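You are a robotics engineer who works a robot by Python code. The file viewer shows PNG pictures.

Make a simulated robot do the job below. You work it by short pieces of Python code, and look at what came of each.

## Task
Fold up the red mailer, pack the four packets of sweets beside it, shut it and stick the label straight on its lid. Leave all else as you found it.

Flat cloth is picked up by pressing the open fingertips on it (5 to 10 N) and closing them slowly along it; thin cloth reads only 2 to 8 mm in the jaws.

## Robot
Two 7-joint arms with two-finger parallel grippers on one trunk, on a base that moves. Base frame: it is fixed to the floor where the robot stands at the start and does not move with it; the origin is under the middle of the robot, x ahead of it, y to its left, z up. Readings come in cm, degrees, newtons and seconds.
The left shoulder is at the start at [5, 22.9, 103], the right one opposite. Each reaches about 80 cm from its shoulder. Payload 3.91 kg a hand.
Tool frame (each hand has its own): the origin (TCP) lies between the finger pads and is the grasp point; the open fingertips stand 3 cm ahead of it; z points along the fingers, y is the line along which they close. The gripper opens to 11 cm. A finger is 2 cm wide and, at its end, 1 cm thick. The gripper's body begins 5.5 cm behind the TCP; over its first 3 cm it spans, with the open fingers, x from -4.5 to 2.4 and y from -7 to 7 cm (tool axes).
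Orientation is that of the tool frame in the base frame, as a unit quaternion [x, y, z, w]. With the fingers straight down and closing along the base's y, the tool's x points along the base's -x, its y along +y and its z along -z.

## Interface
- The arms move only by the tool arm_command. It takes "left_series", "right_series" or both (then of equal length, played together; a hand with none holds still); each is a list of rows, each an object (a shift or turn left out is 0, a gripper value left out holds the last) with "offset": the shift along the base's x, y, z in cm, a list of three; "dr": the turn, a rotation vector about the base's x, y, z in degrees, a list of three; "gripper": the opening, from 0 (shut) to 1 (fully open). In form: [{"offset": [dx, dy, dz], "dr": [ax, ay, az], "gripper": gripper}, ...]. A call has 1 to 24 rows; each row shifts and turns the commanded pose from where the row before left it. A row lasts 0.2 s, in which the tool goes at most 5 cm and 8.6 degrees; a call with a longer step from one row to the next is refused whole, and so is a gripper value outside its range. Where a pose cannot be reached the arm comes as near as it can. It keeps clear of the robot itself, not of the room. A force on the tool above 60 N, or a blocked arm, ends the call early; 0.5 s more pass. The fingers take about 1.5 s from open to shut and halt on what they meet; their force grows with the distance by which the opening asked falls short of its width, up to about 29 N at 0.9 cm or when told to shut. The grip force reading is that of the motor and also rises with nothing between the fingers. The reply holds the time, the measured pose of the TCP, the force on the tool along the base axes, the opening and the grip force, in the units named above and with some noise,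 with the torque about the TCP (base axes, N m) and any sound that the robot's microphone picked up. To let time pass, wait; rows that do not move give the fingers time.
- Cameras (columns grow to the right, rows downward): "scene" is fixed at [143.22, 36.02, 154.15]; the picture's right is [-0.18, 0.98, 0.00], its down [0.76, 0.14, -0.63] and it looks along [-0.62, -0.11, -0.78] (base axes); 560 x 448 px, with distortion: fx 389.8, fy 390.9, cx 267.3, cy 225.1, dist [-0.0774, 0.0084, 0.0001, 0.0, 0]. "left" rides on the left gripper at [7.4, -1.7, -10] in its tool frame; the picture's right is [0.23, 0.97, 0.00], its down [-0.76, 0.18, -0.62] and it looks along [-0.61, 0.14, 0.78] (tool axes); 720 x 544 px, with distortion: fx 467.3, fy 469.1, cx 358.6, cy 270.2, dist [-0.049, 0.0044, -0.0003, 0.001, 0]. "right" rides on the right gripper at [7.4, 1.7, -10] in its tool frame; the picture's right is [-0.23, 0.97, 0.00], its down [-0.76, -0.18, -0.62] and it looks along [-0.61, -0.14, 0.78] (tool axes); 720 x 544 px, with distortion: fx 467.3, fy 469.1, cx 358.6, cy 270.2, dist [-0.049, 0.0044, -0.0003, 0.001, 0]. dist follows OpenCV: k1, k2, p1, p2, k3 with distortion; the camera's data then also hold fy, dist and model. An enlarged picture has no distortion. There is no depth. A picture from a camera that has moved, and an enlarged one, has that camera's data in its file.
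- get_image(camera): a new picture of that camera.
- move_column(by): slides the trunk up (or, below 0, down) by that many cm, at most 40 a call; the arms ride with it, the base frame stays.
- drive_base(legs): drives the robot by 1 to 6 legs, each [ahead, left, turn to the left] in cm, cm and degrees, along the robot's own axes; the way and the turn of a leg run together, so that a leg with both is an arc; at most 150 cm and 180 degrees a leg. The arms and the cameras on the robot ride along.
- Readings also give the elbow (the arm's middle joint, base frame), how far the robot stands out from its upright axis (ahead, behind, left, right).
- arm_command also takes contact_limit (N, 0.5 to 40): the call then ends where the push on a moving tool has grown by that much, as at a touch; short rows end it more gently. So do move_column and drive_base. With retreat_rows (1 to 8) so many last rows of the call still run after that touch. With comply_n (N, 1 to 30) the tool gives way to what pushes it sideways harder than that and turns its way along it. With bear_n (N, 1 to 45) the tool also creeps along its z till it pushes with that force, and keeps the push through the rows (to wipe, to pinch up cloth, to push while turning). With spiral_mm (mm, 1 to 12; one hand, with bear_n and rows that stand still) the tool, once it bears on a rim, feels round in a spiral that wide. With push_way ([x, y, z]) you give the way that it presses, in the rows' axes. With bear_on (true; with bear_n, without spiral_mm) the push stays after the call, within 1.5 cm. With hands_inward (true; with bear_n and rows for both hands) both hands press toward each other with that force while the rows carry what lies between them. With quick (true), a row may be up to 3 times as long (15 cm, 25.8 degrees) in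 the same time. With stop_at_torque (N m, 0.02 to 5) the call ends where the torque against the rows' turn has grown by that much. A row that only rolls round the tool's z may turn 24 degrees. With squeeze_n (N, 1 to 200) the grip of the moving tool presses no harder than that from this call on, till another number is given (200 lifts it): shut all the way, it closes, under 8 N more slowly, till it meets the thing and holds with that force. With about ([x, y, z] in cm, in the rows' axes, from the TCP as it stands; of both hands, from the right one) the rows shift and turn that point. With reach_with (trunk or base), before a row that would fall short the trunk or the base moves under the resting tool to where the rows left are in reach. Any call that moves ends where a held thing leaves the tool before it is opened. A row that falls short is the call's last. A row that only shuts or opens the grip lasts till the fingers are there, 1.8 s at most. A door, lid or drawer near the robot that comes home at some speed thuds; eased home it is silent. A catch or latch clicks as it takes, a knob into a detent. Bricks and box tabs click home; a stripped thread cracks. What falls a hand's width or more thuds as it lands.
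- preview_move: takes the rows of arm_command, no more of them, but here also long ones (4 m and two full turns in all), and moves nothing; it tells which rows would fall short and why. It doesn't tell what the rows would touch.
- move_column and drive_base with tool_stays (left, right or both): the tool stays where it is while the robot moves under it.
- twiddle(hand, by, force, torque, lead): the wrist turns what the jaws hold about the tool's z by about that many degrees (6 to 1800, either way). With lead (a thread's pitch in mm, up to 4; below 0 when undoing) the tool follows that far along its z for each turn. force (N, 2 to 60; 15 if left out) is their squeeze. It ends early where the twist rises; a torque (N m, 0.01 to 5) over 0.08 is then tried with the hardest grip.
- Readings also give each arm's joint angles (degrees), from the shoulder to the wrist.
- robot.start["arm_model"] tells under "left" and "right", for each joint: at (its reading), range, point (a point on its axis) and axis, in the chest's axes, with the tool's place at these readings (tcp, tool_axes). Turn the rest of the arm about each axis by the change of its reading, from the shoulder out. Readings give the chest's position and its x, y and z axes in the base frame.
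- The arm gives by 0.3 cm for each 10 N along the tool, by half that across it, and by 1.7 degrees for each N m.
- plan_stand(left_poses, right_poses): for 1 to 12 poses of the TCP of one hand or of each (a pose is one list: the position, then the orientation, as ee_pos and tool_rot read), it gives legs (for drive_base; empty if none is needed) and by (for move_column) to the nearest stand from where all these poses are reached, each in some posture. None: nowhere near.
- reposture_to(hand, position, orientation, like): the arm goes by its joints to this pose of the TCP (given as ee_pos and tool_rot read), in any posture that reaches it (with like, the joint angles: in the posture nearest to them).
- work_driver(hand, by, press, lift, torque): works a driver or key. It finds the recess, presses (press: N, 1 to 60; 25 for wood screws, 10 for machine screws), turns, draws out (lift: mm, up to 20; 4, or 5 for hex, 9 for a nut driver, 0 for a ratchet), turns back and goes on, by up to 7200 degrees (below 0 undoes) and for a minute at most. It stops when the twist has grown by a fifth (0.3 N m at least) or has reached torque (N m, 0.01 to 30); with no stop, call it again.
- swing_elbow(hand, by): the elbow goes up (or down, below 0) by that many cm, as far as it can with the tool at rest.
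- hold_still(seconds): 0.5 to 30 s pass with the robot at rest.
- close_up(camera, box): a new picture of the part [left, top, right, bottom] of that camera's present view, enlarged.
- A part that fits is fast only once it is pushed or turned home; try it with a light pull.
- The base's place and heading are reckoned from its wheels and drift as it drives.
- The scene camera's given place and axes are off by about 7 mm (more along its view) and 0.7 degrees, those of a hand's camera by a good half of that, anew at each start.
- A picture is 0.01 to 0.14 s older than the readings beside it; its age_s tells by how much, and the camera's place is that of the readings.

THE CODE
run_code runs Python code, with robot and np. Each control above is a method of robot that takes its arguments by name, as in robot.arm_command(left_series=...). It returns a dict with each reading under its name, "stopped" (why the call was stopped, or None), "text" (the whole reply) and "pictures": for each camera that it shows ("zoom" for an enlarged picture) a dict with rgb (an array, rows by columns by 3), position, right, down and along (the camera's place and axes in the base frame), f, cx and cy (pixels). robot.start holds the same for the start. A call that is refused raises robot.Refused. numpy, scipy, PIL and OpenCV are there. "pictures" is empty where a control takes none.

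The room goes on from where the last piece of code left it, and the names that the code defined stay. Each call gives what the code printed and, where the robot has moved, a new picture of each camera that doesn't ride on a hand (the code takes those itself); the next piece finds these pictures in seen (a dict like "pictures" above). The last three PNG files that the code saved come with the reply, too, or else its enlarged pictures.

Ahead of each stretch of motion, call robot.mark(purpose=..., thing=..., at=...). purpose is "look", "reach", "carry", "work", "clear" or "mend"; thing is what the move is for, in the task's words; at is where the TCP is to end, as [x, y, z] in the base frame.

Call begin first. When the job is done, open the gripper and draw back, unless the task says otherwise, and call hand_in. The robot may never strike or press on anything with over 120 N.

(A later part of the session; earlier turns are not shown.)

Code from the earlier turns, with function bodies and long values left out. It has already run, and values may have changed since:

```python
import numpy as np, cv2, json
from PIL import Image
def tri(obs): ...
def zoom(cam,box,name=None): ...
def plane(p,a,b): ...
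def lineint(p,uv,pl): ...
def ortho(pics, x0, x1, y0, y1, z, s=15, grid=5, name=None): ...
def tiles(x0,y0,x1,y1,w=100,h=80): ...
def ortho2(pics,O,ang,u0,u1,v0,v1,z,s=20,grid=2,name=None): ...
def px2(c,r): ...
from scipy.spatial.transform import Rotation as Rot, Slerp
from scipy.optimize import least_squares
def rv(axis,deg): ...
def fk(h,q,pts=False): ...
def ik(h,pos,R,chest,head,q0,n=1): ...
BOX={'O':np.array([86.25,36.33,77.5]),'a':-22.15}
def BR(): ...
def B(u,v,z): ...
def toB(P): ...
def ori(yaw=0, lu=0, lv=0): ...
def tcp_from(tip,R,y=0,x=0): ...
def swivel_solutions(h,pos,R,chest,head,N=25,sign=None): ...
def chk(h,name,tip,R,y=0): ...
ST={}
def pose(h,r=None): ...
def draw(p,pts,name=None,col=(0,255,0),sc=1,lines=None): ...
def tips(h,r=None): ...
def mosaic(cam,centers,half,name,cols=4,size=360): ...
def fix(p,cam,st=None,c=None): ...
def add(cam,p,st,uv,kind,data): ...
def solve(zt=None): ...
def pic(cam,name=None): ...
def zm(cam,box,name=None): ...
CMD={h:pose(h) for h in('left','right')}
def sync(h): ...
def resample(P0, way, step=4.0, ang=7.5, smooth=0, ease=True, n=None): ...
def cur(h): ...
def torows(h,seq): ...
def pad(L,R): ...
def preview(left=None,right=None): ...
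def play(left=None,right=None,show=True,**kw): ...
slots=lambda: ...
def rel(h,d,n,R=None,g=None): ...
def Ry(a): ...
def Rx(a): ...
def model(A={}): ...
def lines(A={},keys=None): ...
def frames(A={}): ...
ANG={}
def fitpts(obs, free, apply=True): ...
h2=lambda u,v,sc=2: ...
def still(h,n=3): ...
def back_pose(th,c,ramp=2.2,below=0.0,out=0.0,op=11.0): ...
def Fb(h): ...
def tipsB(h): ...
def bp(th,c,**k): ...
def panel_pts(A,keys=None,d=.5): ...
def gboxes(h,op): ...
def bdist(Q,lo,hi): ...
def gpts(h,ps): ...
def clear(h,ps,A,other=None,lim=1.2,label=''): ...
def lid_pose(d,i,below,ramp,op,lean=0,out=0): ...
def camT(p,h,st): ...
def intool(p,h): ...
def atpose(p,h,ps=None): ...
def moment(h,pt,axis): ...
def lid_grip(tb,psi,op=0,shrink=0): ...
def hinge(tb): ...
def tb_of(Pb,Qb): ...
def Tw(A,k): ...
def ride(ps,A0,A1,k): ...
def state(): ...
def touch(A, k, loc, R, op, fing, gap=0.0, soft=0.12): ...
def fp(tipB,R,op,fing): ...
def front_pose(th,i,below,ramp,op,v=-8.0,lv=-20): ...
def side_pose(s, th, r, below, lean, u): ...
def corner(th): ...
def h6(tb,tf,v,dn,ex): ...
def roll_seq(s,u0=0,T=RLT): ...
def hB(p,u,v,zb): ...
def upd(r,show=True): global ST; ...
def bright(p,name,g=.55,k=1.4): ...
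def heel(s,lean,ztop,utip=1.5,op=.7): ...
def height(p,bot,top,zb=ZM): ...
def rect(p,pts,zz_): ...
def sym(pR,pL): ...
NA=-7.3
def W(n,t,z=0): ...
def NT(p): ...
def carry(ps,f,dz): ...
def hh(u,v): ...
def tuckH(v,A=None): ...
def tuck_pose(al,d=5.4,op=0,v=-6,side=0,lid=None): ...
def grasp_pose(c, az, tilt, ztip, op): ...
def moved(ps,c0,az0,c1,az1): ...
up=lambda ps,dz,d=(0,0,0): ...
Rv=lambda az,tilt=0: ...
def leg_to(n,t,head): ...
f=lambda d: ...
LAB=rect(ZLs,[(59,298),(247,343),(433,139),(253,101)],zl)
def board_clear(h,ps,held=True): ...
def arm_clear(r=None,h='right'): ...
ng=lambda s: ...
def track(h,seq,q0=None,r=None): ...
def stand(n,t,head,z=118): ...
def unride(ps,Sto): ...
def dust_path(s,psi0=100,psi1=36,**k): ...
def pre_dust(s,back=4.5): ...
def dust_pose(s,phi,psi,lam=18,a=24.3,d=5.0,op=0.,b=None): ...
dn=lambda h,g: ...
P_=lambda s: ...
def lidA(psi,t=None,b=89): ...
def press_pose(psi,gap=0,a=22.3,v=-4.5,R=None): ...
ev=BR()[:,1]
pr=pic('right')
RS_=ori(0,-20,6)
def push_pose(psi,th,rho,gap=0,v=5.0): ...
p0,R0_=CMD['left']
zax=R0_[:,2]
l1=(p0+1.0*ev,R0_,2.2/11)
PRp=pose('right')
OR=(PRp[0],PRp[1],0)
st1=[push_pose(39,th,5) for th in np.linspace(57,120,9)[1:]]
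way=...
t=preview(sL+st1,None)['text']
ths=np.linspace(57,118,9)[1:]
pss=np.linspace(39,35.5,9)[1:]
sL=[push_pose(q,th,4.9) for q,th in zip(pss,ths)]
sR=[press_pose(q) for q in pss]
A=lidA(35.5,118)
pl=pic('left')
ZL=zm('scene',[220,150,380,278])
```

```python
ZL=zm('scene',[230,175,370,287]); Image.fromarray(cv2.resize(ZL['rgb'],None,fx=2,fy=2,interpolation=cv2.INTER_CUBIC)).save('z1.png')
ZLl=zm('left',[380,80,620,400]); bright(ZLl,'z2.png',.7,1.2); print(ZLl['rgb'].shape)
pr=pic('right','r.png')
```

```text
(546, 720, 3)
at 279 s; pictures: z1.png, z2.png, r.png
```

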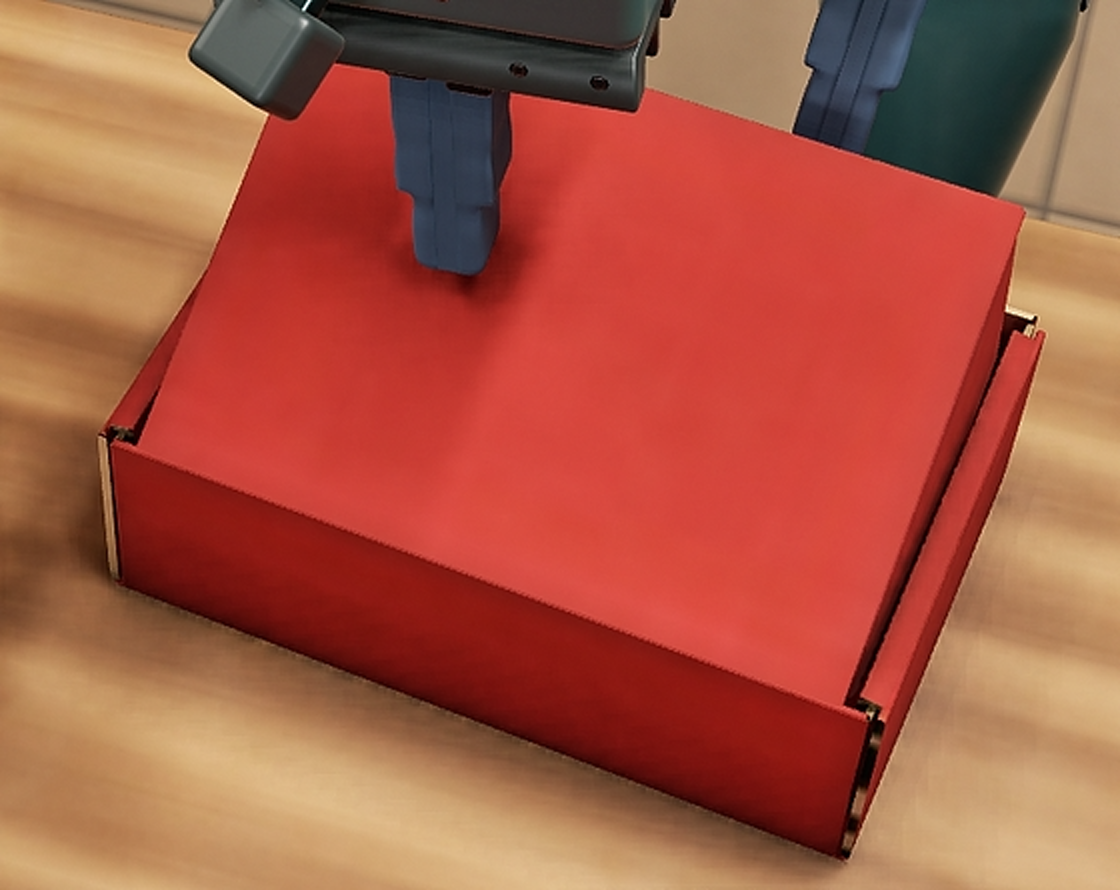

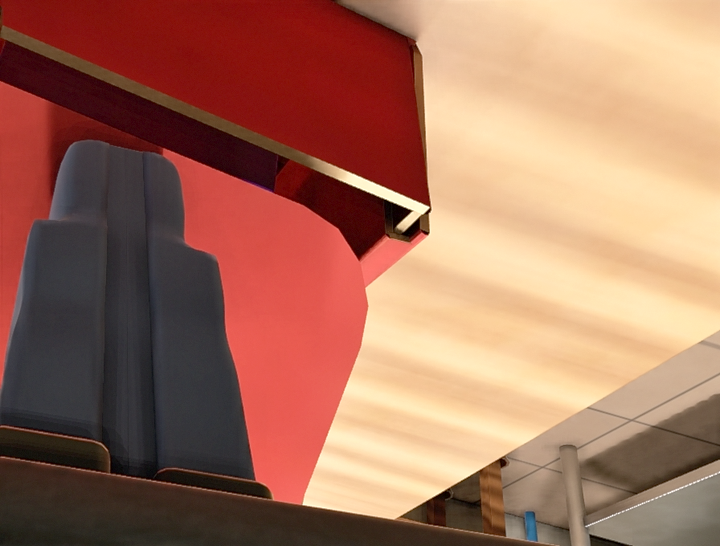

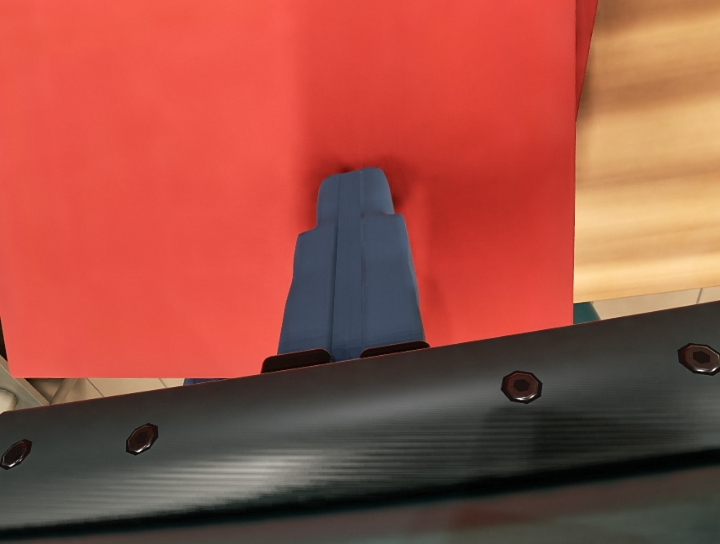

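```python
ANG.update(lidA(32,90))
obs=[(ZL,hh(117,581),'base',(7.52,-11.55,-.28)),(ZL,hh(848,859),'base',(7.52,11.55,-.28)),(ZL,hh(1024,208),'lid',(29.0,10.5,-.27)),(ZL,hh(1046,332),'base',(-7.5,11.6,7.25)),
     (ZL,hh(868,714),'b',(14.6,11.27,-.27)),(ZL,hh(113,444),'b',(14.6,-11.27,-.27)),
     (ZLl,(417,41),'base',(-7.5,11.55,-.28)),(ZLl,(429,208),'f',(-14.45,11.35,-.27)),(ZLl,(300,205),'t',(35.4,7.8,-.27)),(ZLl,(367,305),'t',(33.2,10,-.27)),(pr,(7,377),'lid',(29.0,10.5,-.27))]
fitpts(obs,['x','y','a','b','lid','f','t'])
print('psi',180-ANG['b']-ANG['lid']); M=model(ANG); print(M['t'][3].round(2),M['t'][0].round(2),M['f'][1].round(2))
print(tipsB('left') if True else 0); print(toB(pose('right')[0]))
draw(pl,None,'l.png',lines=lines(ANG,['f','t','sL']));
```

```text
{'x': np.float64(85.03), 'y': np.float64(34.16), 'a': np.float64(-14.94), 'b': np.float64(88.84), 'lid': np.float64(62.41), 'f': np.float64(84.74), 't': np.float64(87.33)} res [0.15 0.17 0.16 0.12 0.14 0.19 0.19 0.09 0.27 0.58 0.37]
psi 28.75201787381203
[-8.4  -7.8   8.46] [ -5.03 -10.    13.96] [ -7.87 -11.27   7.01]
[[-9.37  3.97  9.98]
 [-7.52  4.29 10.66]
 [-7.38  3.3  10.77]
 [-9.24  2.98 10.08]
 [-9.37  3.97  9.98]
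 [-7.52  4.29 10.66]
 [-7.65  5.28 10.55]
 [-9.5   4.95  9.87]]
[ 0.83 -3.73 14.79]
at 279 s; pictures: l.png
```

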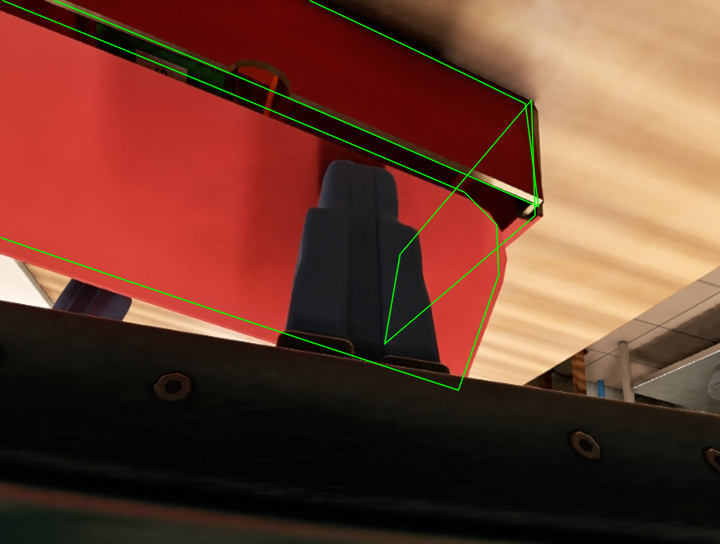

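```python
sync('left'); sync('right'); eu=BR()[:,0]; ev=BR()[:,1]
RBk=ori(-180,0,-18); opB=10.
# upper (+v) fingertip's front edge just behind the back wall
yax=RBk[:,1]; sg=np.sign(yax@ev)
brace=(B(7.75+1.0,3.0,5.2)-RBk@np.array([0,sg*(opB/2+.5),3]),RBk,opB/11)
print('brace tcp',toB(brace[0]).round(2))
RC_=ori(-90,0,20)
def clamp(psi,th,op=8.,v=1.5,lift=0.,b=89):
    A=lidA(psi,th,b); T=frames(A); out=lambda k,a:(T[k][0]@np.array([a,0,-.27])+T[k][1])
    f=lambda x:[out('t',28.95+x[0])[2]-out('lid',x[1])[2], out('lid',x[1])[0]-out('t',28.95+x[0])[0]-op]
    x=least_squares(f,[4,21]).x; Bp=out('t',28.95+x[0]); c=B(Bp[0]+op/2,v,Bp[2]+lift)
    return (c-RC_@np.array([1,0,3.]),RC_,op/11),x
for q in [(40,57),(36,85),(36,116),(26,108),(19,101)]:
    p_,x=clamp(*q); clear('left',p_,lidA(*q),brace,lim=.0,label='%s %s %s'%(q,toB(p_[0]).round(1),x.round(1)))
pR,RR=CMD['right']; pL,RL=CMD['left']
wayR=[(pR+[0,0,2.0]+1.5*eu,RR,.2),(brace[0]+[0,0,7.5]-1.5*eu,ori(-180,0,-12),.7),(brace[0]+[0,0,4.5]+.7*eu,RBk,opB/11),(brace[0]+.5*eu,RBk,opB/11),brace]
hovL=clamp(42,57,lift=3.0)[0]
wayL=[(pL-2.5*eu+[0,0,2.5],RL,0.),(B(-11.5,5,20.5),ori(-25,-14,10),.3),(B(-8,4,24),ori(-65,-5,16),.6),hovL]
sL=resample(cur('left'),wayL,step=3,smooth=1); sR=resample(cur('right'),wayR,step=2.5,smooth=1)
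print(len(sL),len(sR)); sL,sR=pad(sL,sR)
for i,(a_,b_) in enumerate(zip(sL,sR)):
    A=lidA(min(29+4*i,42),max(57,87-8*i))
    clear('left',a_,A,b_,lim=1.0,label='L '+str(toB(a_[0]).round(1))); clear('right',b_,A,None,lim=1.0,label='    R '+str(toB(b_[0]).round(1)))
t=preview(sL+[clamp(*q)[0] for q in [(40,57),(36,85),(36,116),(26,108),(19,101)]],sR)['text']
```

```text
brace tcp [ 8.75 -3.16  6.35]
(40, 57) [-5.4  1.6 17.9] [ 6.  26.3] zmin 14.7 
(36, 85) [-3.3  1.6 15.4] [ 4.6 23. ] zmin 12.2 body/hand 3.47
(36, 116) [-1.2  1.6 13.9] [ 5.  20.5] zmin 10.7 f+/hand 2.54; F+/hand 1.94; body/hand 2.38
(26, 108) [-2.1  1.6 13.2] [ 3.5 20.9] zmin 10.0 f+/hand 3.45; F+/hand 2.79; body/hand 2.29
(19, 101) [-2.6  1.6 12.5] [ 2.4 21.1] zmin 9.4 F+/hand 3.35; body/hand 2.26
16 8
L [-10.6   4.3  14.3] zmin 11.1 
    R [ 1.8 -3.7 15.6] zmin 12.5 
L [-11.6   4.4  15.7] zmin 12.5 
    R [ 3.4 -3.6 15.8] zmin 12.5 
L [-11.9   4.5  17. ] zmin 13.7 
    R [ 5.4 -3.4 15. ] zmin 11.4 
L [-11.8   4.6  18.1] zmin 14.8 
    R [ 7.2 -3.2 13.5] zmin 9.5 
L [-11.6   4.8  19.1] zmin 15.8 
    R [ 8.6 -3.2 11.6] zmin 7.2 f+/b 0.24; f+/lid 0.30
L [-11.4   4.9  20.1] zmin 16.8 
    R [ 9.2 -3.2  9.4] zmin 4.7 f+/b 0.84; f+/lid 0.80; F+/b 0.84; F+/lid 0.82
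L [-11.    4.8  20.9] zmin 17.6 
    R [ 9.2 -3.2  7.5] zmin 2.8 f+/b 0.82; f-/b 0.79; f-/lid 0.76; F+/b 0.79; F+/lid 0.76; F+/dR 0.95
L [-10.4   4.7  21.6] zmin 18.3 
    R [ 8.8 -3.2  6.4] zmin 1.6 f+/b 0.41; f-/b 0.36; f-/lid 0.33; F+/b 0.36; F+/lid 0.33; F+/beR 0.89; F+/dR 0.45; F+/iR 0.94; F-/b 0.66; F-/lid 0.69
L [-9.8  4.5 22.2] zmin 18.9 
    R [ 8.8 -3.2  6.4] zmin 1.6 f+/b 0.41; f-/b 0.36; f-/lid 0.33; F+/b 0.36; F+/lid 0.33; F+/beR 0.89; F+/dR 0.45; F+/iR 0.94; F-/b 0.66; F-/lid 0.69
L [-9.2  4.3 22.8] zmin 19.5 
    R [ 8.8 -3.2  6.4] zmin 1.6 f+/b 0.41; f-/b 0.36; f-/lid 0.33; F+/b 0.36; F+/lid 0.33; F+/beR 0.89; F+/dR 0.45; F+/iR 0.94; F-/b 0.66; F-/lid 0.69
L [-8.6  4.2 23.4] zmin 20.1 
    R [ 8.8 -3.2  6.4] zmin 1.6 f+/b 0.41; f-/b 0.36; f-/lid 0.33; F+/b 0.36; F+/lid 0.33; F+/beR 0.89; F+/dR 0.45; F+/iR 0.94; F-/b 0.66; F-/lid 0.69
L [-7.9  3.8 23.6] zmin 20.3 
    R [ 8.8 -3.2  6.4] zmin 1.6 f+/b 0.41; f-/b 0.36; f-/lid 0.33; F+/b 0.36; F+/lid 0.33; F+/beR 0.89; F+/dR 0.45; F+/iR 0.94; F-/b 0.66; F-/lid 0.69
L [-7.2  3.3 23.2] zmin 19.9 
    R [ 8.8 -3.2  6.4] zmin 1.6 f+/b 0.41; f-/b 0.36; f-/lid 0.33; F+/b 0.36; F+/lid 0.33; F+/beR 0.89; F+/dR 0.45; F+/iR 0.94; F-/b 0.66; F-/lid 0.69
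L [-6.5  2.6 22.5] zmin 19.2 
    R [ 8.8 -3.2  6.4] zmin 1.6 f+/b 0.41; f-/b 0.36; f-/lid 0.33; F+/b 0.36; F+/lid 0.33; F+/beR 0.89; F+/dR 0.45; F+/iR 0.94; F-/b 0.66; F-/lid 0.69
L [-5.8  2.  21.9] zmin 18.7 
    R [ 8.8 -3.2  6.4] zmin 1.6 f+/b 0.41; f-/b 0.36; f-/lid 0.33; F+/b 0.36; F+/lid 0.33; F+/beR 0.89; F+/dR 0.45; F+/iR 0.94; F-/b 0.66; F-/lid 0.69
L [-5.3  1.6 21.4] zmin 18.3 
    R [ 8.8 -3.2  6.4] zmin 1.6 f+/b 0.41; f-/b 0.36; f-/lid 0.33; F+/b 0.36; F+/lid 0.33; F+/beR 0.89; F+/dR 0.45; F+/iR 0.94; F-/b 0.66; F-/lid 0.69
preview: every row is in reach
at 279 s; pictures: scene
```

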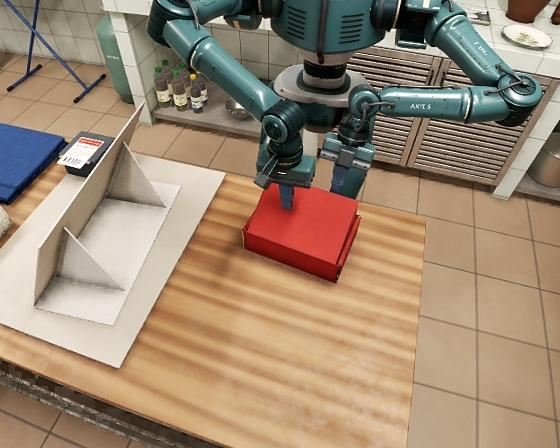

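```python
wayR=[(pR+[0,0,2.2]+1.5*eu,RR,.2),(brace[0]+[0,0,9]-.5*eu,ori(-180,0,-12),.7),(brace[0]+[0,0,5.5]+1.2*eu,RBk,opB/11),(brace[0]+.8*eu,RBk,opB/11),brace]
sL=resample(cur('left'),wayL,step=3,smooth=1); sR=resample(cur('right'),wayR,n=14,smooth=1)
sL,sR=pad(sL,sR)
for i,(a_,b_) in enumerate(zip(sL[:13],sR)):
    A=lidA(min(29+4*i,42),max(57,87-8*i)); clear('right',b_,A,a_,lim=.8,label='    R '+str(toB(b_[0]).round(1)))
t=preview(sL,sR)['text']
if 'every row' in t:
    robot.mark(purpose='mend',thing='tuck flap of the red mailer',at=[float(x) for x in hovL[0]])
    r=play(sL,sR)
    pl=pic('left'); draw(pl,None,'l.png',lines=lines(lidA(38,57),['f','t','lid','b']))
    ZL=zm('scene',[230,175,370,287]); draw(ZL,None,'z1.png',lines=lines(lidA(38,57),['lid','b','t']),sc=2)
```

```text
R [ 1.3 -3.7 15.5] zmin 12.5 
    R [ 2.2 -3.7 16.3] zmin 13.2 
    R [ 3.3 -3.6 16.6] zmin 13.4 
    R [ 4.7 -3.5 16.3] zmin 13.0 
    R [ 6.1 -3.4 15.9] zmin 12.4 
    R [ 7.4 -3.2 15.5] zmin 11.6 
    R [ 8.4 -3.2 14.6] zmin 10.5 
    R [ 9.2 -3.2 13.4] zmin 9.1 
    R [ 9.7 -3.2 12.1] zmin 7.4 
    R [ 9.8 -3.2 10.7] zmin 6.0 
    R [ 9.8 -3.2  9.2] zmin 4.5 
    R [ 9.6 -3.2  7.8] zmin 3.1 
    R [ 9.3 -3.2  6.7] zmin 2.0 
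preview: every row is in reach
t 283.0 stopped None
left pos [80.28, 37.03, 99.7] box [-5.33  1.54 21.4 ] F [0.5, 0.1, 0.5] T [-0.01, 0.0, 0.01] open 7.97 0.1 q [83.8, 34.4, -83.2, 102.2, 97.2, -78.0, -36.0]
right pos [92.72, 28.77, 84.78] box [ 8.82 -3.23  6.48] F [0.8, -1.4, -0.2] T [0.03, 0.03, 0.02] open 9.96 0.1 q [84.0, 12.1, -111.3, 61.7, -73.7, 51.6, 56.4]
['stops so far: 1']
  err left [ 0.   -0.04 -0.02] [-0.1 -0.1 -0.1]
  err right [ 0.07 -0.07  0.13] [ 0.3 -0.3 -0.1]
at 283 s; pictures: scene, l.png, z1.png
```

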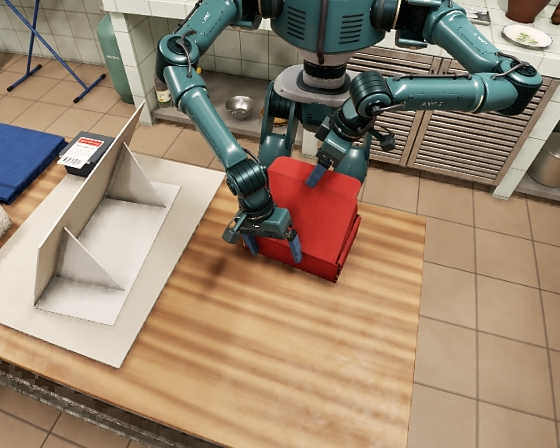

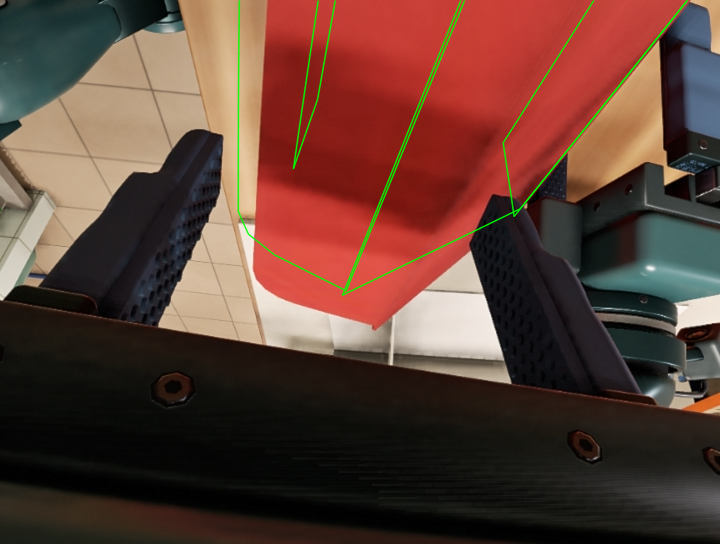

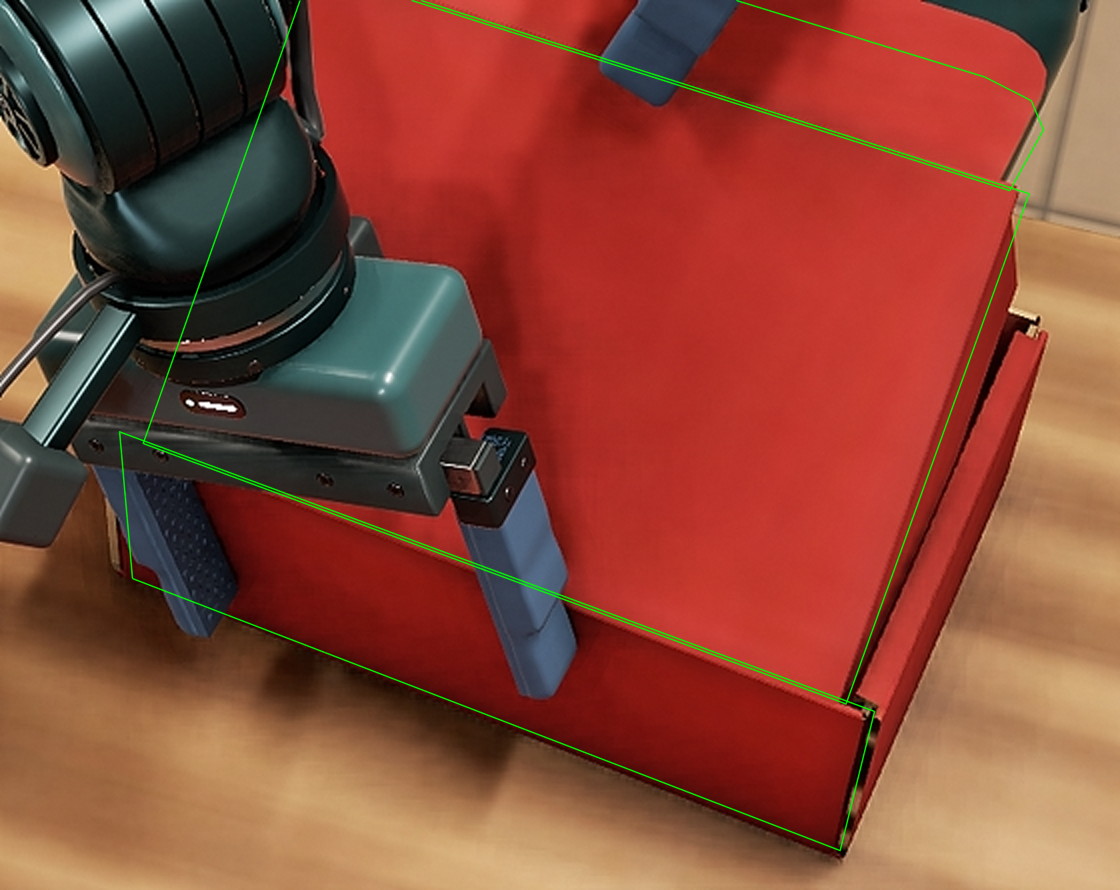

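```python
def Bpose(psi,th,rho,op=8.,v=1.5,lift=0):
    T=frames(lidA(psi,th)); Bp=T['t'][0]@np.array([28.95+rho,0,-.27])+T['t'][1]
    return (B(Bp[0]+op/2,v,Bp[2]+lift)-RC_@np.array([1,0,3.]),RC_,op/11)
sL=[Bpose(45,57,5.2,lift=1.0),Bpose(45,60,5.3),Bpose(44.5,70,5.4),Bpose(44,80,5.5)]+[clamp(*q)[0] for q in [(42.5,90),(40.5,100),(38,109),(35,114),(31,113)]]
for p_ in sL: print(toB(p_[0]).round(2))
robot.mark(purpose='work',thing='tuck flap of the red mailer',at=[float(x) for x in sL[-1][0]])
r=play(ng(sL),None); A=lidA(31,113)
pl=pic('left'); draw(pl,None,'l.png',lines=lines(A,['f','t','lid','b']))
ZL=zm('scene',[230,175,370,287]); draw(ZL,None,'z1.png',lines=lines(A,['lid','b']),sc=2)
```

```text
[-3.82  1.59 20.52]
[-3.86  1.59 19.22]
[-3.73  1.59 18.17]
[-3.42  1.59 17.16]
[-2.79  1.59 16.23]
[-2.19  1.59 15.32]
[-1.64  1.59 14.47]
[-1.39  1.59 13.87]
[-1.61  1.59 13.51]
t 285.2 stopped None
left pos [84.0, 36.11, 92.11] box [-1.5   1.61 13.81] F [-3.2, 1.9, 8.1] T [-0.1, -0.25, 0.0] open 8.03 1.9 q [77.9, 29.6, -87.3, 90.5, 92.8, -71.7, -44.1]
right pos [92.72, 28.75, 84.81] box [ 8.82 -3.25  6.51] F [2.1, -0.6, -0.4] T [0.0, -0.03, -0.03] open 9.96 0.0 q [84.3, 12.2, -111.3, 61.9, -73.7, 51.8, 56.7]
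['stops so far: 1']
  err left [0.11 0.03 0.3 ] [ 0.1 -0.5 -0.3]
at 285 s; pictures: scene, l.png, z1.png
```

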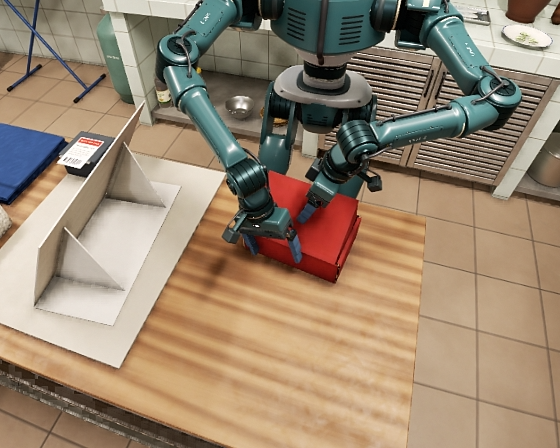

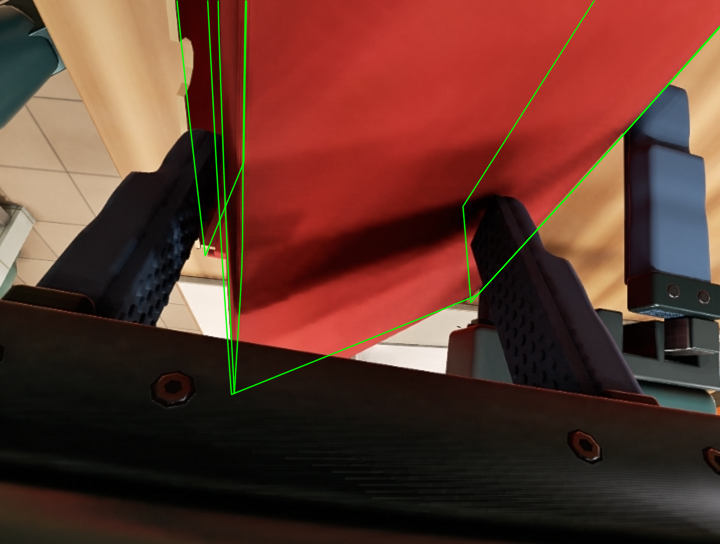

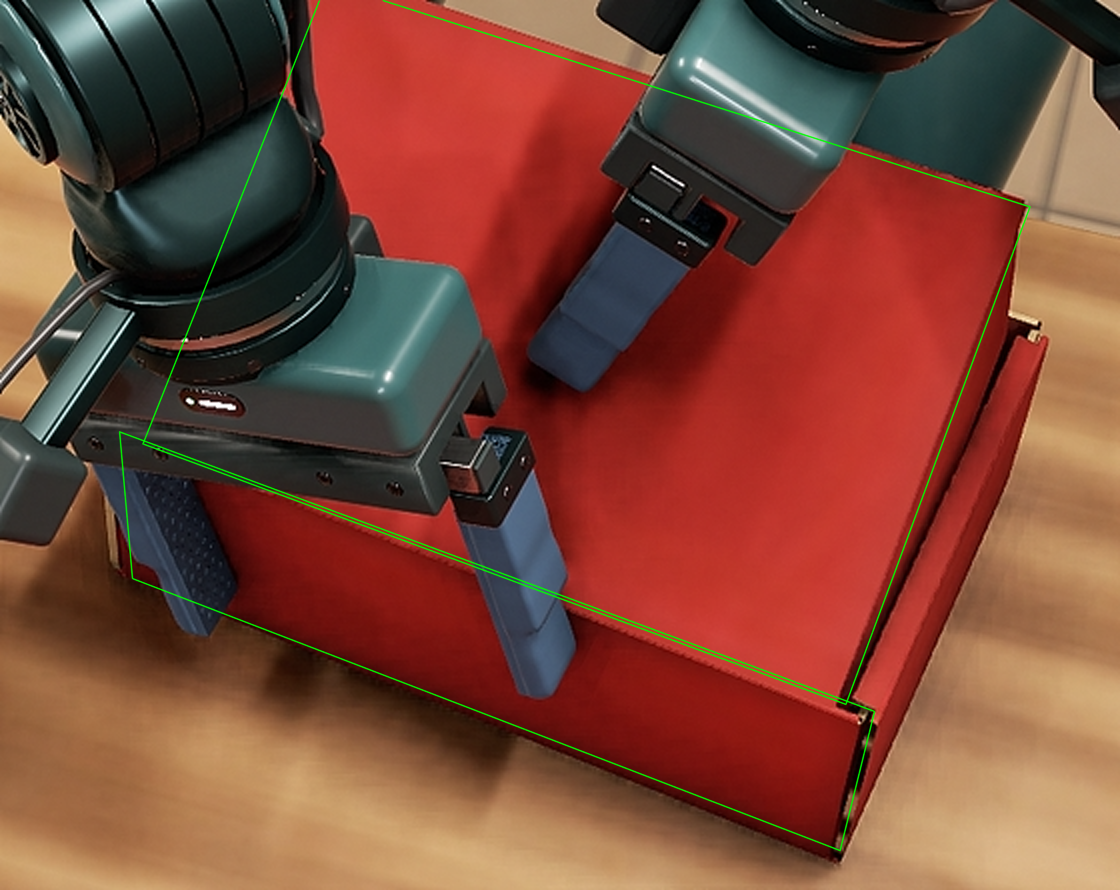

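```python
sL=[up(clamp(*q)[0],-.25) for q in [(28,110),(25,107),(22,103.5),(19,100)]]
robot.mark(purpose='work',thing='lid of the red mailer',at=[float(x) for x in sL[-1][0]])
r=play(ng(sL),None); A=lidA(19,100)
pl=pic('left'); draw(pl,None,'l.png',lines=lines(A,['f','t','lid','b']))
ZL=zm('scene',[230,175,370,287]); draw(ZL,None,'z1.png',lines=lines(A,['lid','b']),sc=2)
```

```text
t 286.2 stopped None
left pos [83.05, 36.31, 91.04] box [-2.47  1.56 12.74] F [0.7, -0.3, 6.6] T [-0.13, -0.47, 0.0] open 8.11 4.4 q [76.5, 30.8, -88.0, 92.8, 90.8, -69.9, -43.0]
right pos [92.52, 28.78, 84.69] box [ 8.62 -3.27  6.39] F [0.2, -0.2, 0.0] T [0.0, 0.01, 0.0] open 9.95 0.1 q [84.3, 12.3, -111.3, 62.1, -73.7, 51.8, 56.8]
['stops so far: 1']
  err left [ 0.21 -0.02  0.44] [-0.  -1.4 -0.2]
at 286 s; pictures: scene, l.png, z1.png
```

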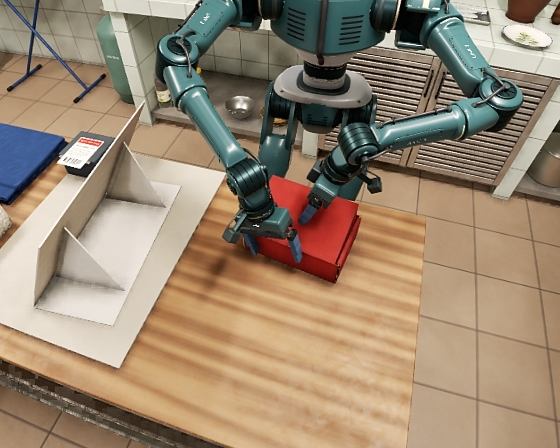

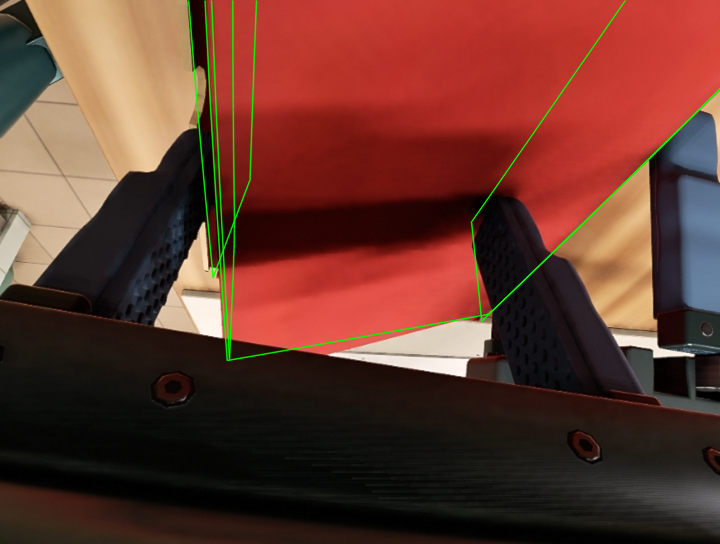

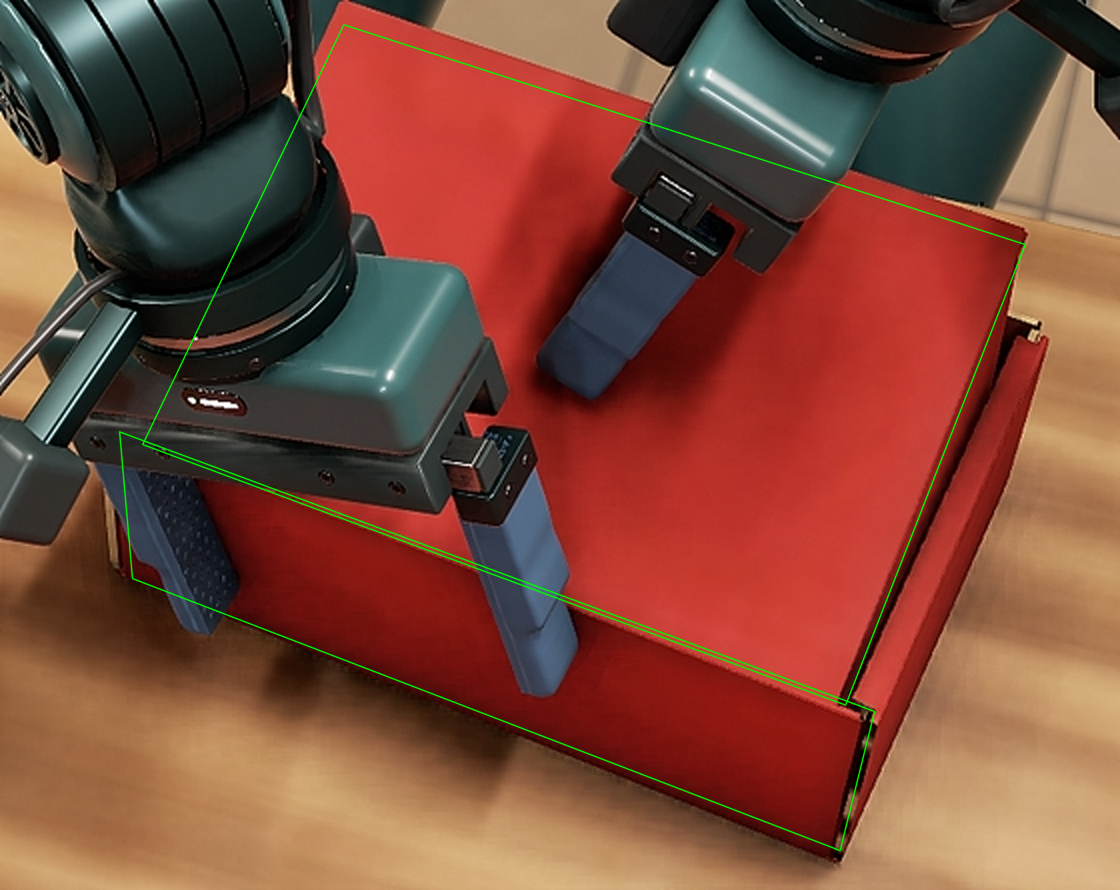

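```python
def Apose(psi,op,a=20.85,v=1.5,dz=-.4):
    T=frames(lidA(psi)); Ap=T['lid'][0]@np.array([a,0,-.27])+T['lid'][1]
    return (B(Ap[0]-op/2,v,Ap[2]+dz)-RC_@np.array([1,0,3.]),RC_,op/11)
sL=[Apose(16,8.),Apose(14,9.),Apose(12,10.),Apose(9.5,11.),Apose(7,11.),Apose(4,11.)]
print([toB(p_[0]).round(2) for p_ in sL])
robot.mark(purpose='work',thing='lid of the red mailer',at=[float(x) for x in Apose(0,11)[0]])
r=play(sL,None)
r=play(ng([Apose(q,11.) for q in (2,0,-2)]),None,contact_limit=12)
pl=pic('left'); A=lidA(0,88); draw(pl,None,'l.png',lines=lines(A,['f','lid','b']))
ZL=zm('scene',[230,175,370,287]); Image.fromarray(cv2.resize(ZL['rgb'],None,fx=2,fy=2,interpolation=cv2.INTER_CUBIC)).save('z1.png')
```

```text
[array([-2.52,  1.59, 11.75]), array([-3.09,  1.59, 11.54]), array([-3.64,  1.59, 11.33]), array([-4.2 ,  1.59, 11.06]), array([-4.25,  1.59, 10.79]), array([-4.29,  1.59, 10.46])]
t 287.9 stopped None
left pos [81.56, 36.66, 88.96] box [-4.    1.52 10.66] F [1.3, -1.0, 6.0] T [-0.08, -0.38, 0.02] open 11.0 0.0 q [74.2, 32.4, -89.1, 96.1, 87.9, -67.7, -40.9]
right pos [92.57, 28.76, 84.68] box [ 8.68 -3.28  6.38] F [0.9, -0.2, 0.1] T [0.01, -0.02, -0.01] open 9.95 0.1 q [84.3, 12.3, -111.3, 62.1, -73.7, 51.8, 56.7]
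['stops so far: 1']
  err left [ 0.29 -0.07  0.2 ] [ 0.1 -1.1  0.2]
t 289.0 stopped None
left pos [81.54, 36.64, 88.23] box [-4.01  1.49  9.93] F [1.3, 0.9, 7.2] T [-0.09, -0.34, 0.1] open 11.0 0.1 q [73.6, 32.1, -90.2, 95.3, 87.5, -66.4, -41.3]
right pos [92.56, 28.77, 84.65] box [ 8.66 -3.27  6.35] F [-0.3, 0.0, -0.3] T [0.0, 0.02, -0.03] open 9.95 0.0 q [83.8, 12.1, -111.4, 61.5, -73.8, 51.5, 56.5]
['stops so far: 1']
  err left [ 0.3  -0.09  0.13] [ 0.1 -1.1  0.2]
at 289 s; pictures: scene, l.png, z1.png
```

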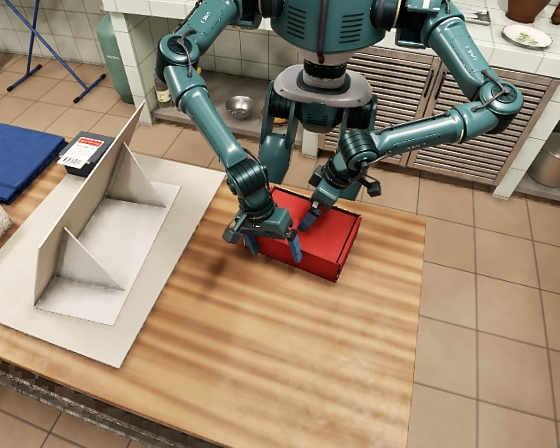

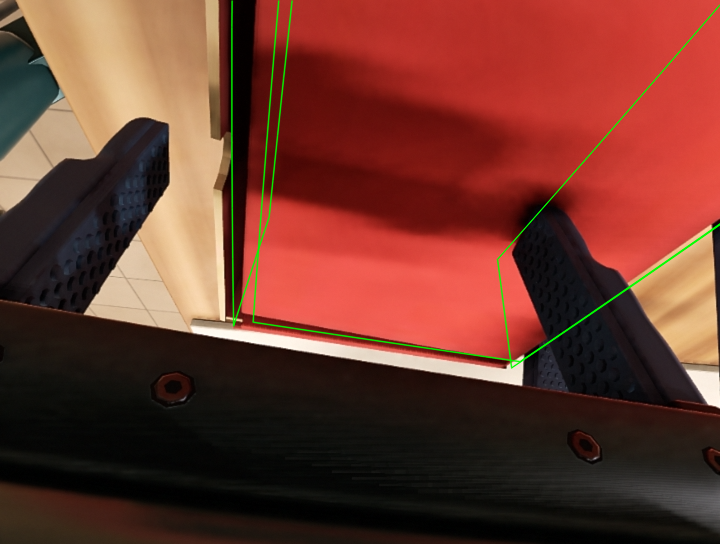

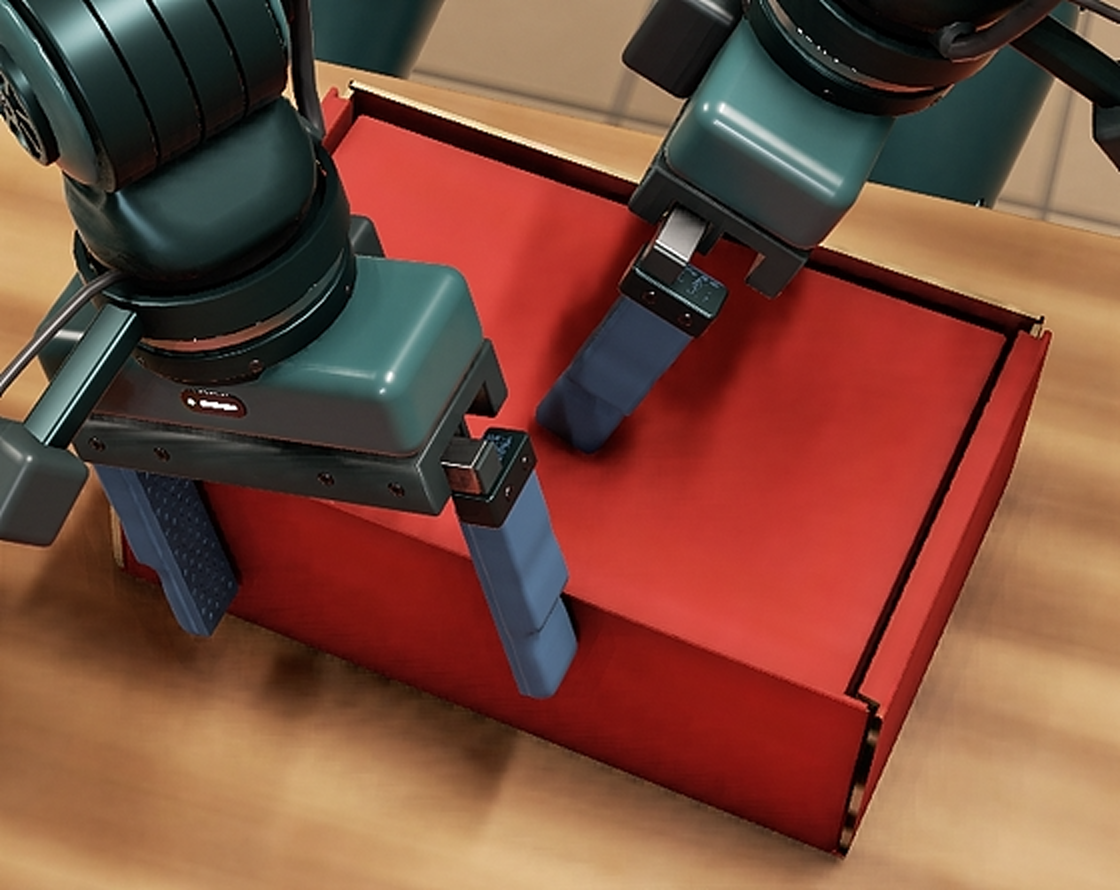

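```python
ANG.update(lidA(-1,84)); ANG['f']=83.5
def hR(az,e,roll=0):
    a=np.radians(az+NA); e_=np.radians(e); z=np.array([np.cos(e_)*np.cos(a),np.cos(e_)*np.sin(a),-np.sin(e_)]); x=np.array([-np.sin(a),np.cos(a),0])
    return np.array([x,np.cross(z,x),z]).T@rv([0,0,1],roll)
def hpose(tip,az,e,op=0,roll=0):
    R=hR(az,e,roll); return (np.array(tip)-3*R[:,2],R,op/11)
print([NT(q).round(2) for q in LAB])
qR0=ST['right_joint angles']
S0n=dict(ST)
for az in (95,110):
  trav=hpose(W(60,2,100),az-25+4,15,3)
  way=[(pose('right')[0]+[0,0,8],pose('right')[1],.5),(W(74,26,101),None,.4),trav]
  Rs=Slerp([0,1],Rot.from_matrix([way[0][1],trav[1]]))(.5).as_matrix(); way[1]=(way[1][0],Rs,.4)
  sq=resample(cur('right'),way,step=8,ang=15); tk=track('right',sq); print(az,'trav',tk[-1],max(o[3] for o in tk),min(o[2] for o in tk),len(sq))
  S4=stand(32,-2,25); pick=hpose(W(79.1,-20.6,86.1),az,10,2.5)
  tp=track('right',resample(hpose(W(72,-27,100),az,15,3),[pick],step=6),tk[-1][0],S4); print('  pick',tp[0][0],tp[-1])
  for S5 in (stand(32,36,4),stand(29,36,0),stand(32,45,-5)):
    la=az-90+(BOX['a']-NA); lay=hpose(B(-1.2,-4.9,8.9),la,15)
    tl=track('right',resample(hpose(W(60,2,100),az-21,15),[up(lay,8),lay],step=8,ang=12),tk[-1][0],S5); print('  lay',NT(S5['chest position']).round(),tl[-1],max(o[3] for o in tl),min(o[2] for o in tl))
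```

```text
[array([ 80.  , -23.14,  86.11]), array([ 80.03, -15.48,  86.11]), array([ 68.4 , -15.63,  86.11]), array([ 68.45, -23.32,  86.11])]
95 trav (array([ 138.,  138., -125.,  108.,  -46.,   95., -170.]), array([ 26.5,  -7.4, 101. ]), 27.7, np.float64(0.0)) 0.48 13.9 14
  pick [ 148.  139. -130.  101.  -52.  100. -170.] (array([ 166.,  145., -145.,   87.,  -69.,   99., -170.]), array([ 50.3, -39.4,  93.6]), 35.5, np.float64(4.64))
  lay [ 32.  36. 118.] (array([  56.,    8., -108.,  102.,  -19., -106., -163.]), array([ 64.1,  12.8, 100.4]), 12.4, np.float64(0.0)) 2.42 7.5
  lay [ 29.  36. 118.] (array([  64.,    3., -113.,   96.,  -11.,  -99., -158.]), array([ 61.5,  13.2, 103.5]), 13.9, np.float64(0.0)) 0.9 10.5
  lay [ 32.  45. 118.] (array([  67.,   13., -120.,  109.,  -15., -100., -154.]), array([ 62.2,  14.1, 105.2]), 13.8, np.float64(0.0)) 1.93 12.2
110 trav (array([  91.,  110., -114.,  100.,  -20.,   88.,  157.]), array([ 32.2, -15. , 117.3]), 25.0, np.float64(0.0)) 0.0 5.4 14
  pick [  91.  103. -118.   92.  -17.   88.  152.] (array([  70.,   72., -126.,   67.,    8.,   88.,  127.]), array([ 67.5, -42.7, 113.2]), 33.7, np.float64(0.0))
  lay [ 32.  36. 118.] (array([  53.,   19., -105.,  110.,  152.,   88.,   11.]), array([62.8,  6.7, 99.7]), 10.7, np.float64(0.0)) 0.51 8.6
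  lay [ 29.  36. 118.] (array([  53.,   17., -101.,  103.,  153.,   79.,    8.]), array([57.9,  6.1, 99.5]), 15.2, np.float64(0.0)) 0.0 13.6
  lay [ 32.  45. 118.] (array([ 21.,  27., -69., 115., -39., -58., 163.]), array([44.6,  8.2, 91.8]), 29.2, np.float64(0.0)) 0.0 16.5
at 289 s; pictures: none, as the robot has not moved
```

```python
for az in (95,108):
  trav=hpose(W(60,2,100),az-25+4,15,3,180)
  way=[(pose('right')[0]+[0,0,8],pose('right')[1],.5),(W(74,27,101),None,.4),trav]
  Rs=Slerp([0,1],Rot.from_matrix([way[0][1],trav[1]]))(.4).as_matrix(); way[1]=(way[1][0],Rs,.4)
  sq=resample(cur('right'),way,step=8,ang=15); tk=track('right',sq); print(az,'trav',tk[-1],max(o[3] for o in tk),[o[2] for o in tk],len(sq))
  S4=stand(32,-2,25); pick=hpose(W(79.1,-20.6,86.1),az,10,2.5,180)
  tp=track('right',resample(hpose(W(72,-27,100),az,15,3,180),[pick],step=6),tk[-1][0],S4); print('  pick',tp[0][0],tp[-1])
  for S5 in (stand(29,38,0),stand(31,46,0)):
    la=az-90+(BOX['a']-NA); lay=hpose(B(-1.2,-4.9,8.9),la,15,0,180)
    tl=track('right',resample(hpose(W(58,6,100),az-25,15,0,180),[up(lay,8),lay],step=8,ang=12),tk[-1][0],S5); print('  lay',NT(S5['chest position']).round(),tl[-1],max(o[3] for o in tl),min(o[2] for o in tl)); print('     ',[(int(o[0][4]),int(o[0][5])) for o in tl])
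```

```text
95 trav (array([ 105.,  124., -120.,  108.,  -27.,   79.,  -11.]), array([ 25.6, -12.3, 113. ]), 27.7, np.float64(0.0)) 0.0 [13.9, 14.9, 13.6, 13.0, 10.7, 11.2, 17.5, 24.4, 27.7] 9
  pick [ 109.  119. -126.  101.  -25.   79.  -16.] (array([  83.,   78., -144.,   79.,   22.,   75.,  -59.]), array([ 65.4, -44.9, 115.5]), 34.4, np.float64(0.0))
  lay [ 29.  38. 118.] (array([  56.,   10., -104.,   99.,  159.,   97., -166.]), array([ 59.2,  11.9, 100.2]), 15.8, np.float64(0.0)) 1.13 12.0
      [(-28, 55), (-29, 29), (98, 11), (142, 36), (154, 70), (162, 90), (162, 100), (162, 99), (159, 97)]
  lay [ 31.  46. 118.] (array([ 47.,  26., -97., 112., -31., -93.,   8.]), array([56.7, 11.3, 98. ]), 18.3, np.float64(0.0)) 1.07 15.6
      [(-26, 71), (-28, 49), (-30, 22), (-55, -16), (-40, -49), (-27, -77), (-24, -95), (-28, -96), (-31, -93)]
108 trav (array([  96.,  112., -117.,  101.,  -21.,   87.,  -20.]), array([ 31.1, -14.6, 116.2]), 25.4, np.float64(0.0)) 0.0 [13.9, 14.8, 13.4, 12.5, 10.1, 9.6, 15.6, 22.2, 25.4] 9
  pick [  96.  106. -122.   93.  -18.   87.  -26.] (array([  74.,   73., -131.,   68.,   11.,   86.,  -54.]), array([ 67.5, -42.9, 113.7]), 33.9, np.float64(0.0))
  lay [ 29.  38. 118.] (array([  63.,   16., -112.,  105.,  -21.,  -85.,   18.]), array([ 60.6,   8.2, 103.5]), 12.4, np.float64(0.0)) 0.0 11.4
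      [(-19, 64), (-16, 41), (-1, 16), (-54, -19), (-32, -48), (-21, -70), (-14, -86), (-17, -87), (-21, -85)]
  lay [ 31.  46. 118.] (array([  67.,   29., -120.,  117.,  -25.,  -85.,   24.]), array([ 61.3,   9.5, 106.2]), 12.1, np.float64(0.0)) 0.0 11.8
      [(-19, 80), (-18, 59), (-15, 35), (-1, 9), (-49, -31), (-32, -61), (-19, -83), (-22, -87), (-25, -85)]
at 289 s; pictures: none, as the robot has not moved
```

```python
AZL=108; eu=BR()[:,0]; ev=BR()[:,1]
pR,RR=CMD['right']; pL,RL=CMD['left']
trav=hpose(W(59,1,101),AZL-25+4,15,3,180)
sl=Slerp([0,1],Rot.from_matrix([RR,trav[1]]))
wayR=[(pR+[0,0,2]+1.0*eu,RR,opB/11),(pR+[0,0,9]+.5*eu,RR,.8),(W(80,32,103),sl(.08).as_matrix(),.6),(W(68,20,107),sl(.3).as_matrix(),.4),(W(61,8,104.5),sl(.7).as_matrix(),.3),trav]
sR=resample(cur('right'),wayR,step=4.5,smooth=1)
parkL=(W(71,57,101),ori(-90,-5,14),4/11)
sL=resample(cur('left'),[(pL+[0,0,4],RL,1.),(pL+[0,0,8]+4*ev,RL,.8),parkL],step=3,smooth=1)
sL,sR=pad(sL,sR); print(len(sR))
for a_,b_ in list(zip(sL,sR))[:9]: clear('right',b_,ANG,a_,lim=.7,label='R '+str(toB(b_[0]).round(1)))
tk=track('right',sR); print([o[2] for o in tk],tk[-1]); print([float(board_clear('right',p_,False)[1]) for p_ in sR])
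t=preview(sL,sR)['text']
```

```text
16
R [ 9.4 -3.2  8.9] zmin 4.2 
R [ 9.2 -3.4 12.6] zmin 8.0 
R [ 8.1 -4.7 16.2] zmin 11.7 
R [ 6.1 -7.  19.2] zmin 14.7 
R [ 3.9 -9.8 21.9] zmin 17.4 
R [  1.6 -12.7  24.2] zmin 19.8 
R [ -0.9 -15.9  25.7] zmin 21.2 
R [ -3.5 -19.4  26.7] zmin 22.3 
R [ -6.1 -22.8  27.7] zmin 23.3 
[13.6, 14.7, 15.9, 16.7, 17.6, 18.3, 18.2, 18.1, 18.2, 18.1, 17.0, 17.5, 19.7, 22.8, 25.3, 27.0] (array([ 115.,  119., -123.,  100.,  -30.,   94.,  -10.]), array([ 29. , -13.3, 111.4]), 27.0, np.float64(0.0))
[21.6, 22.2, 22.2, 20.3, 18.2, 15.9, 13.3, 10.6, 8.1, 6.1, 5.0, 4.0, 6.5, 9.5, 11.7, 12.9]
preview: every row is in reach
at 289 s; pictures: scene
```

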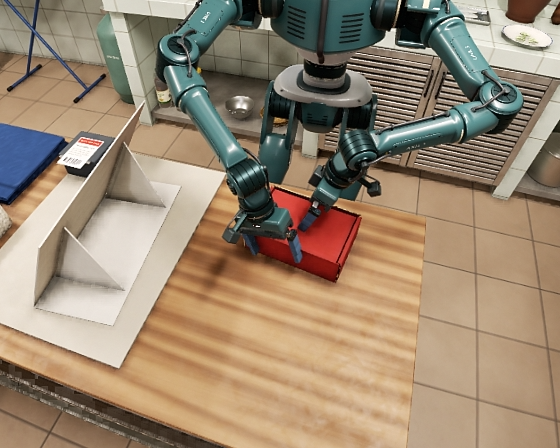

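```python
robot.mark(purpose='clear',thing='lid of the red mailer',at=[float(x) for x in sR[3][0]])
r=play(sL[:4],sR[:4],show=False); pl=pic('left','l0.png')
robot.mark(purpose='reach',thing='label',at=[float(x) for x in W(79.1,-23.4,86.6)])
r=play(sL[4:],sR[4:]); print(arm_clear())
ZL=zm('scene',[230,175,370,287]); Image.fromarray(cv2.resize(ZL['rgb'],None,fx=2,fy=2,interpolation=cv2.INTER_CUBIC)).save('z1.png')
pl=pic('left','l.png')
```

```text
['stops so far: 1']
t 293.2 stopped None
left pos [77.63, 47.43, 100.81] box [-10.57  10.91  22.51] F [-0.9, 0.0, -0.3] T [0.02, -0.01, 0.01] open 4.0 0.0 q [86.7, 53.8, -84.0, 117.9, 94.5, -79.5, -38.1]
right pos [58.23, -9.36, 101.66] box [-14.68 -48.96  23.36] F [-0.7, 0.5, -0.6] T [-0.03, 0.01, -0.04] open 3.06 0.1 q [114.7, 119.3, -122.9, 100.6, -29.6, 94.0, -9.7]
['stops so far: 1']
  err left [-0.01 -0.09 -0.19] [-0.1 -0.2 -0.2]
  err right [ 0.1   0.02 -0.12] [-0.   0.2 -0.1]
('elbow', array([ 29.3, -13.3, 111.6]), 'arm axis to stand 27.4')
at 293 s; pictures: scene, l0.png, z1.png, l.png
```

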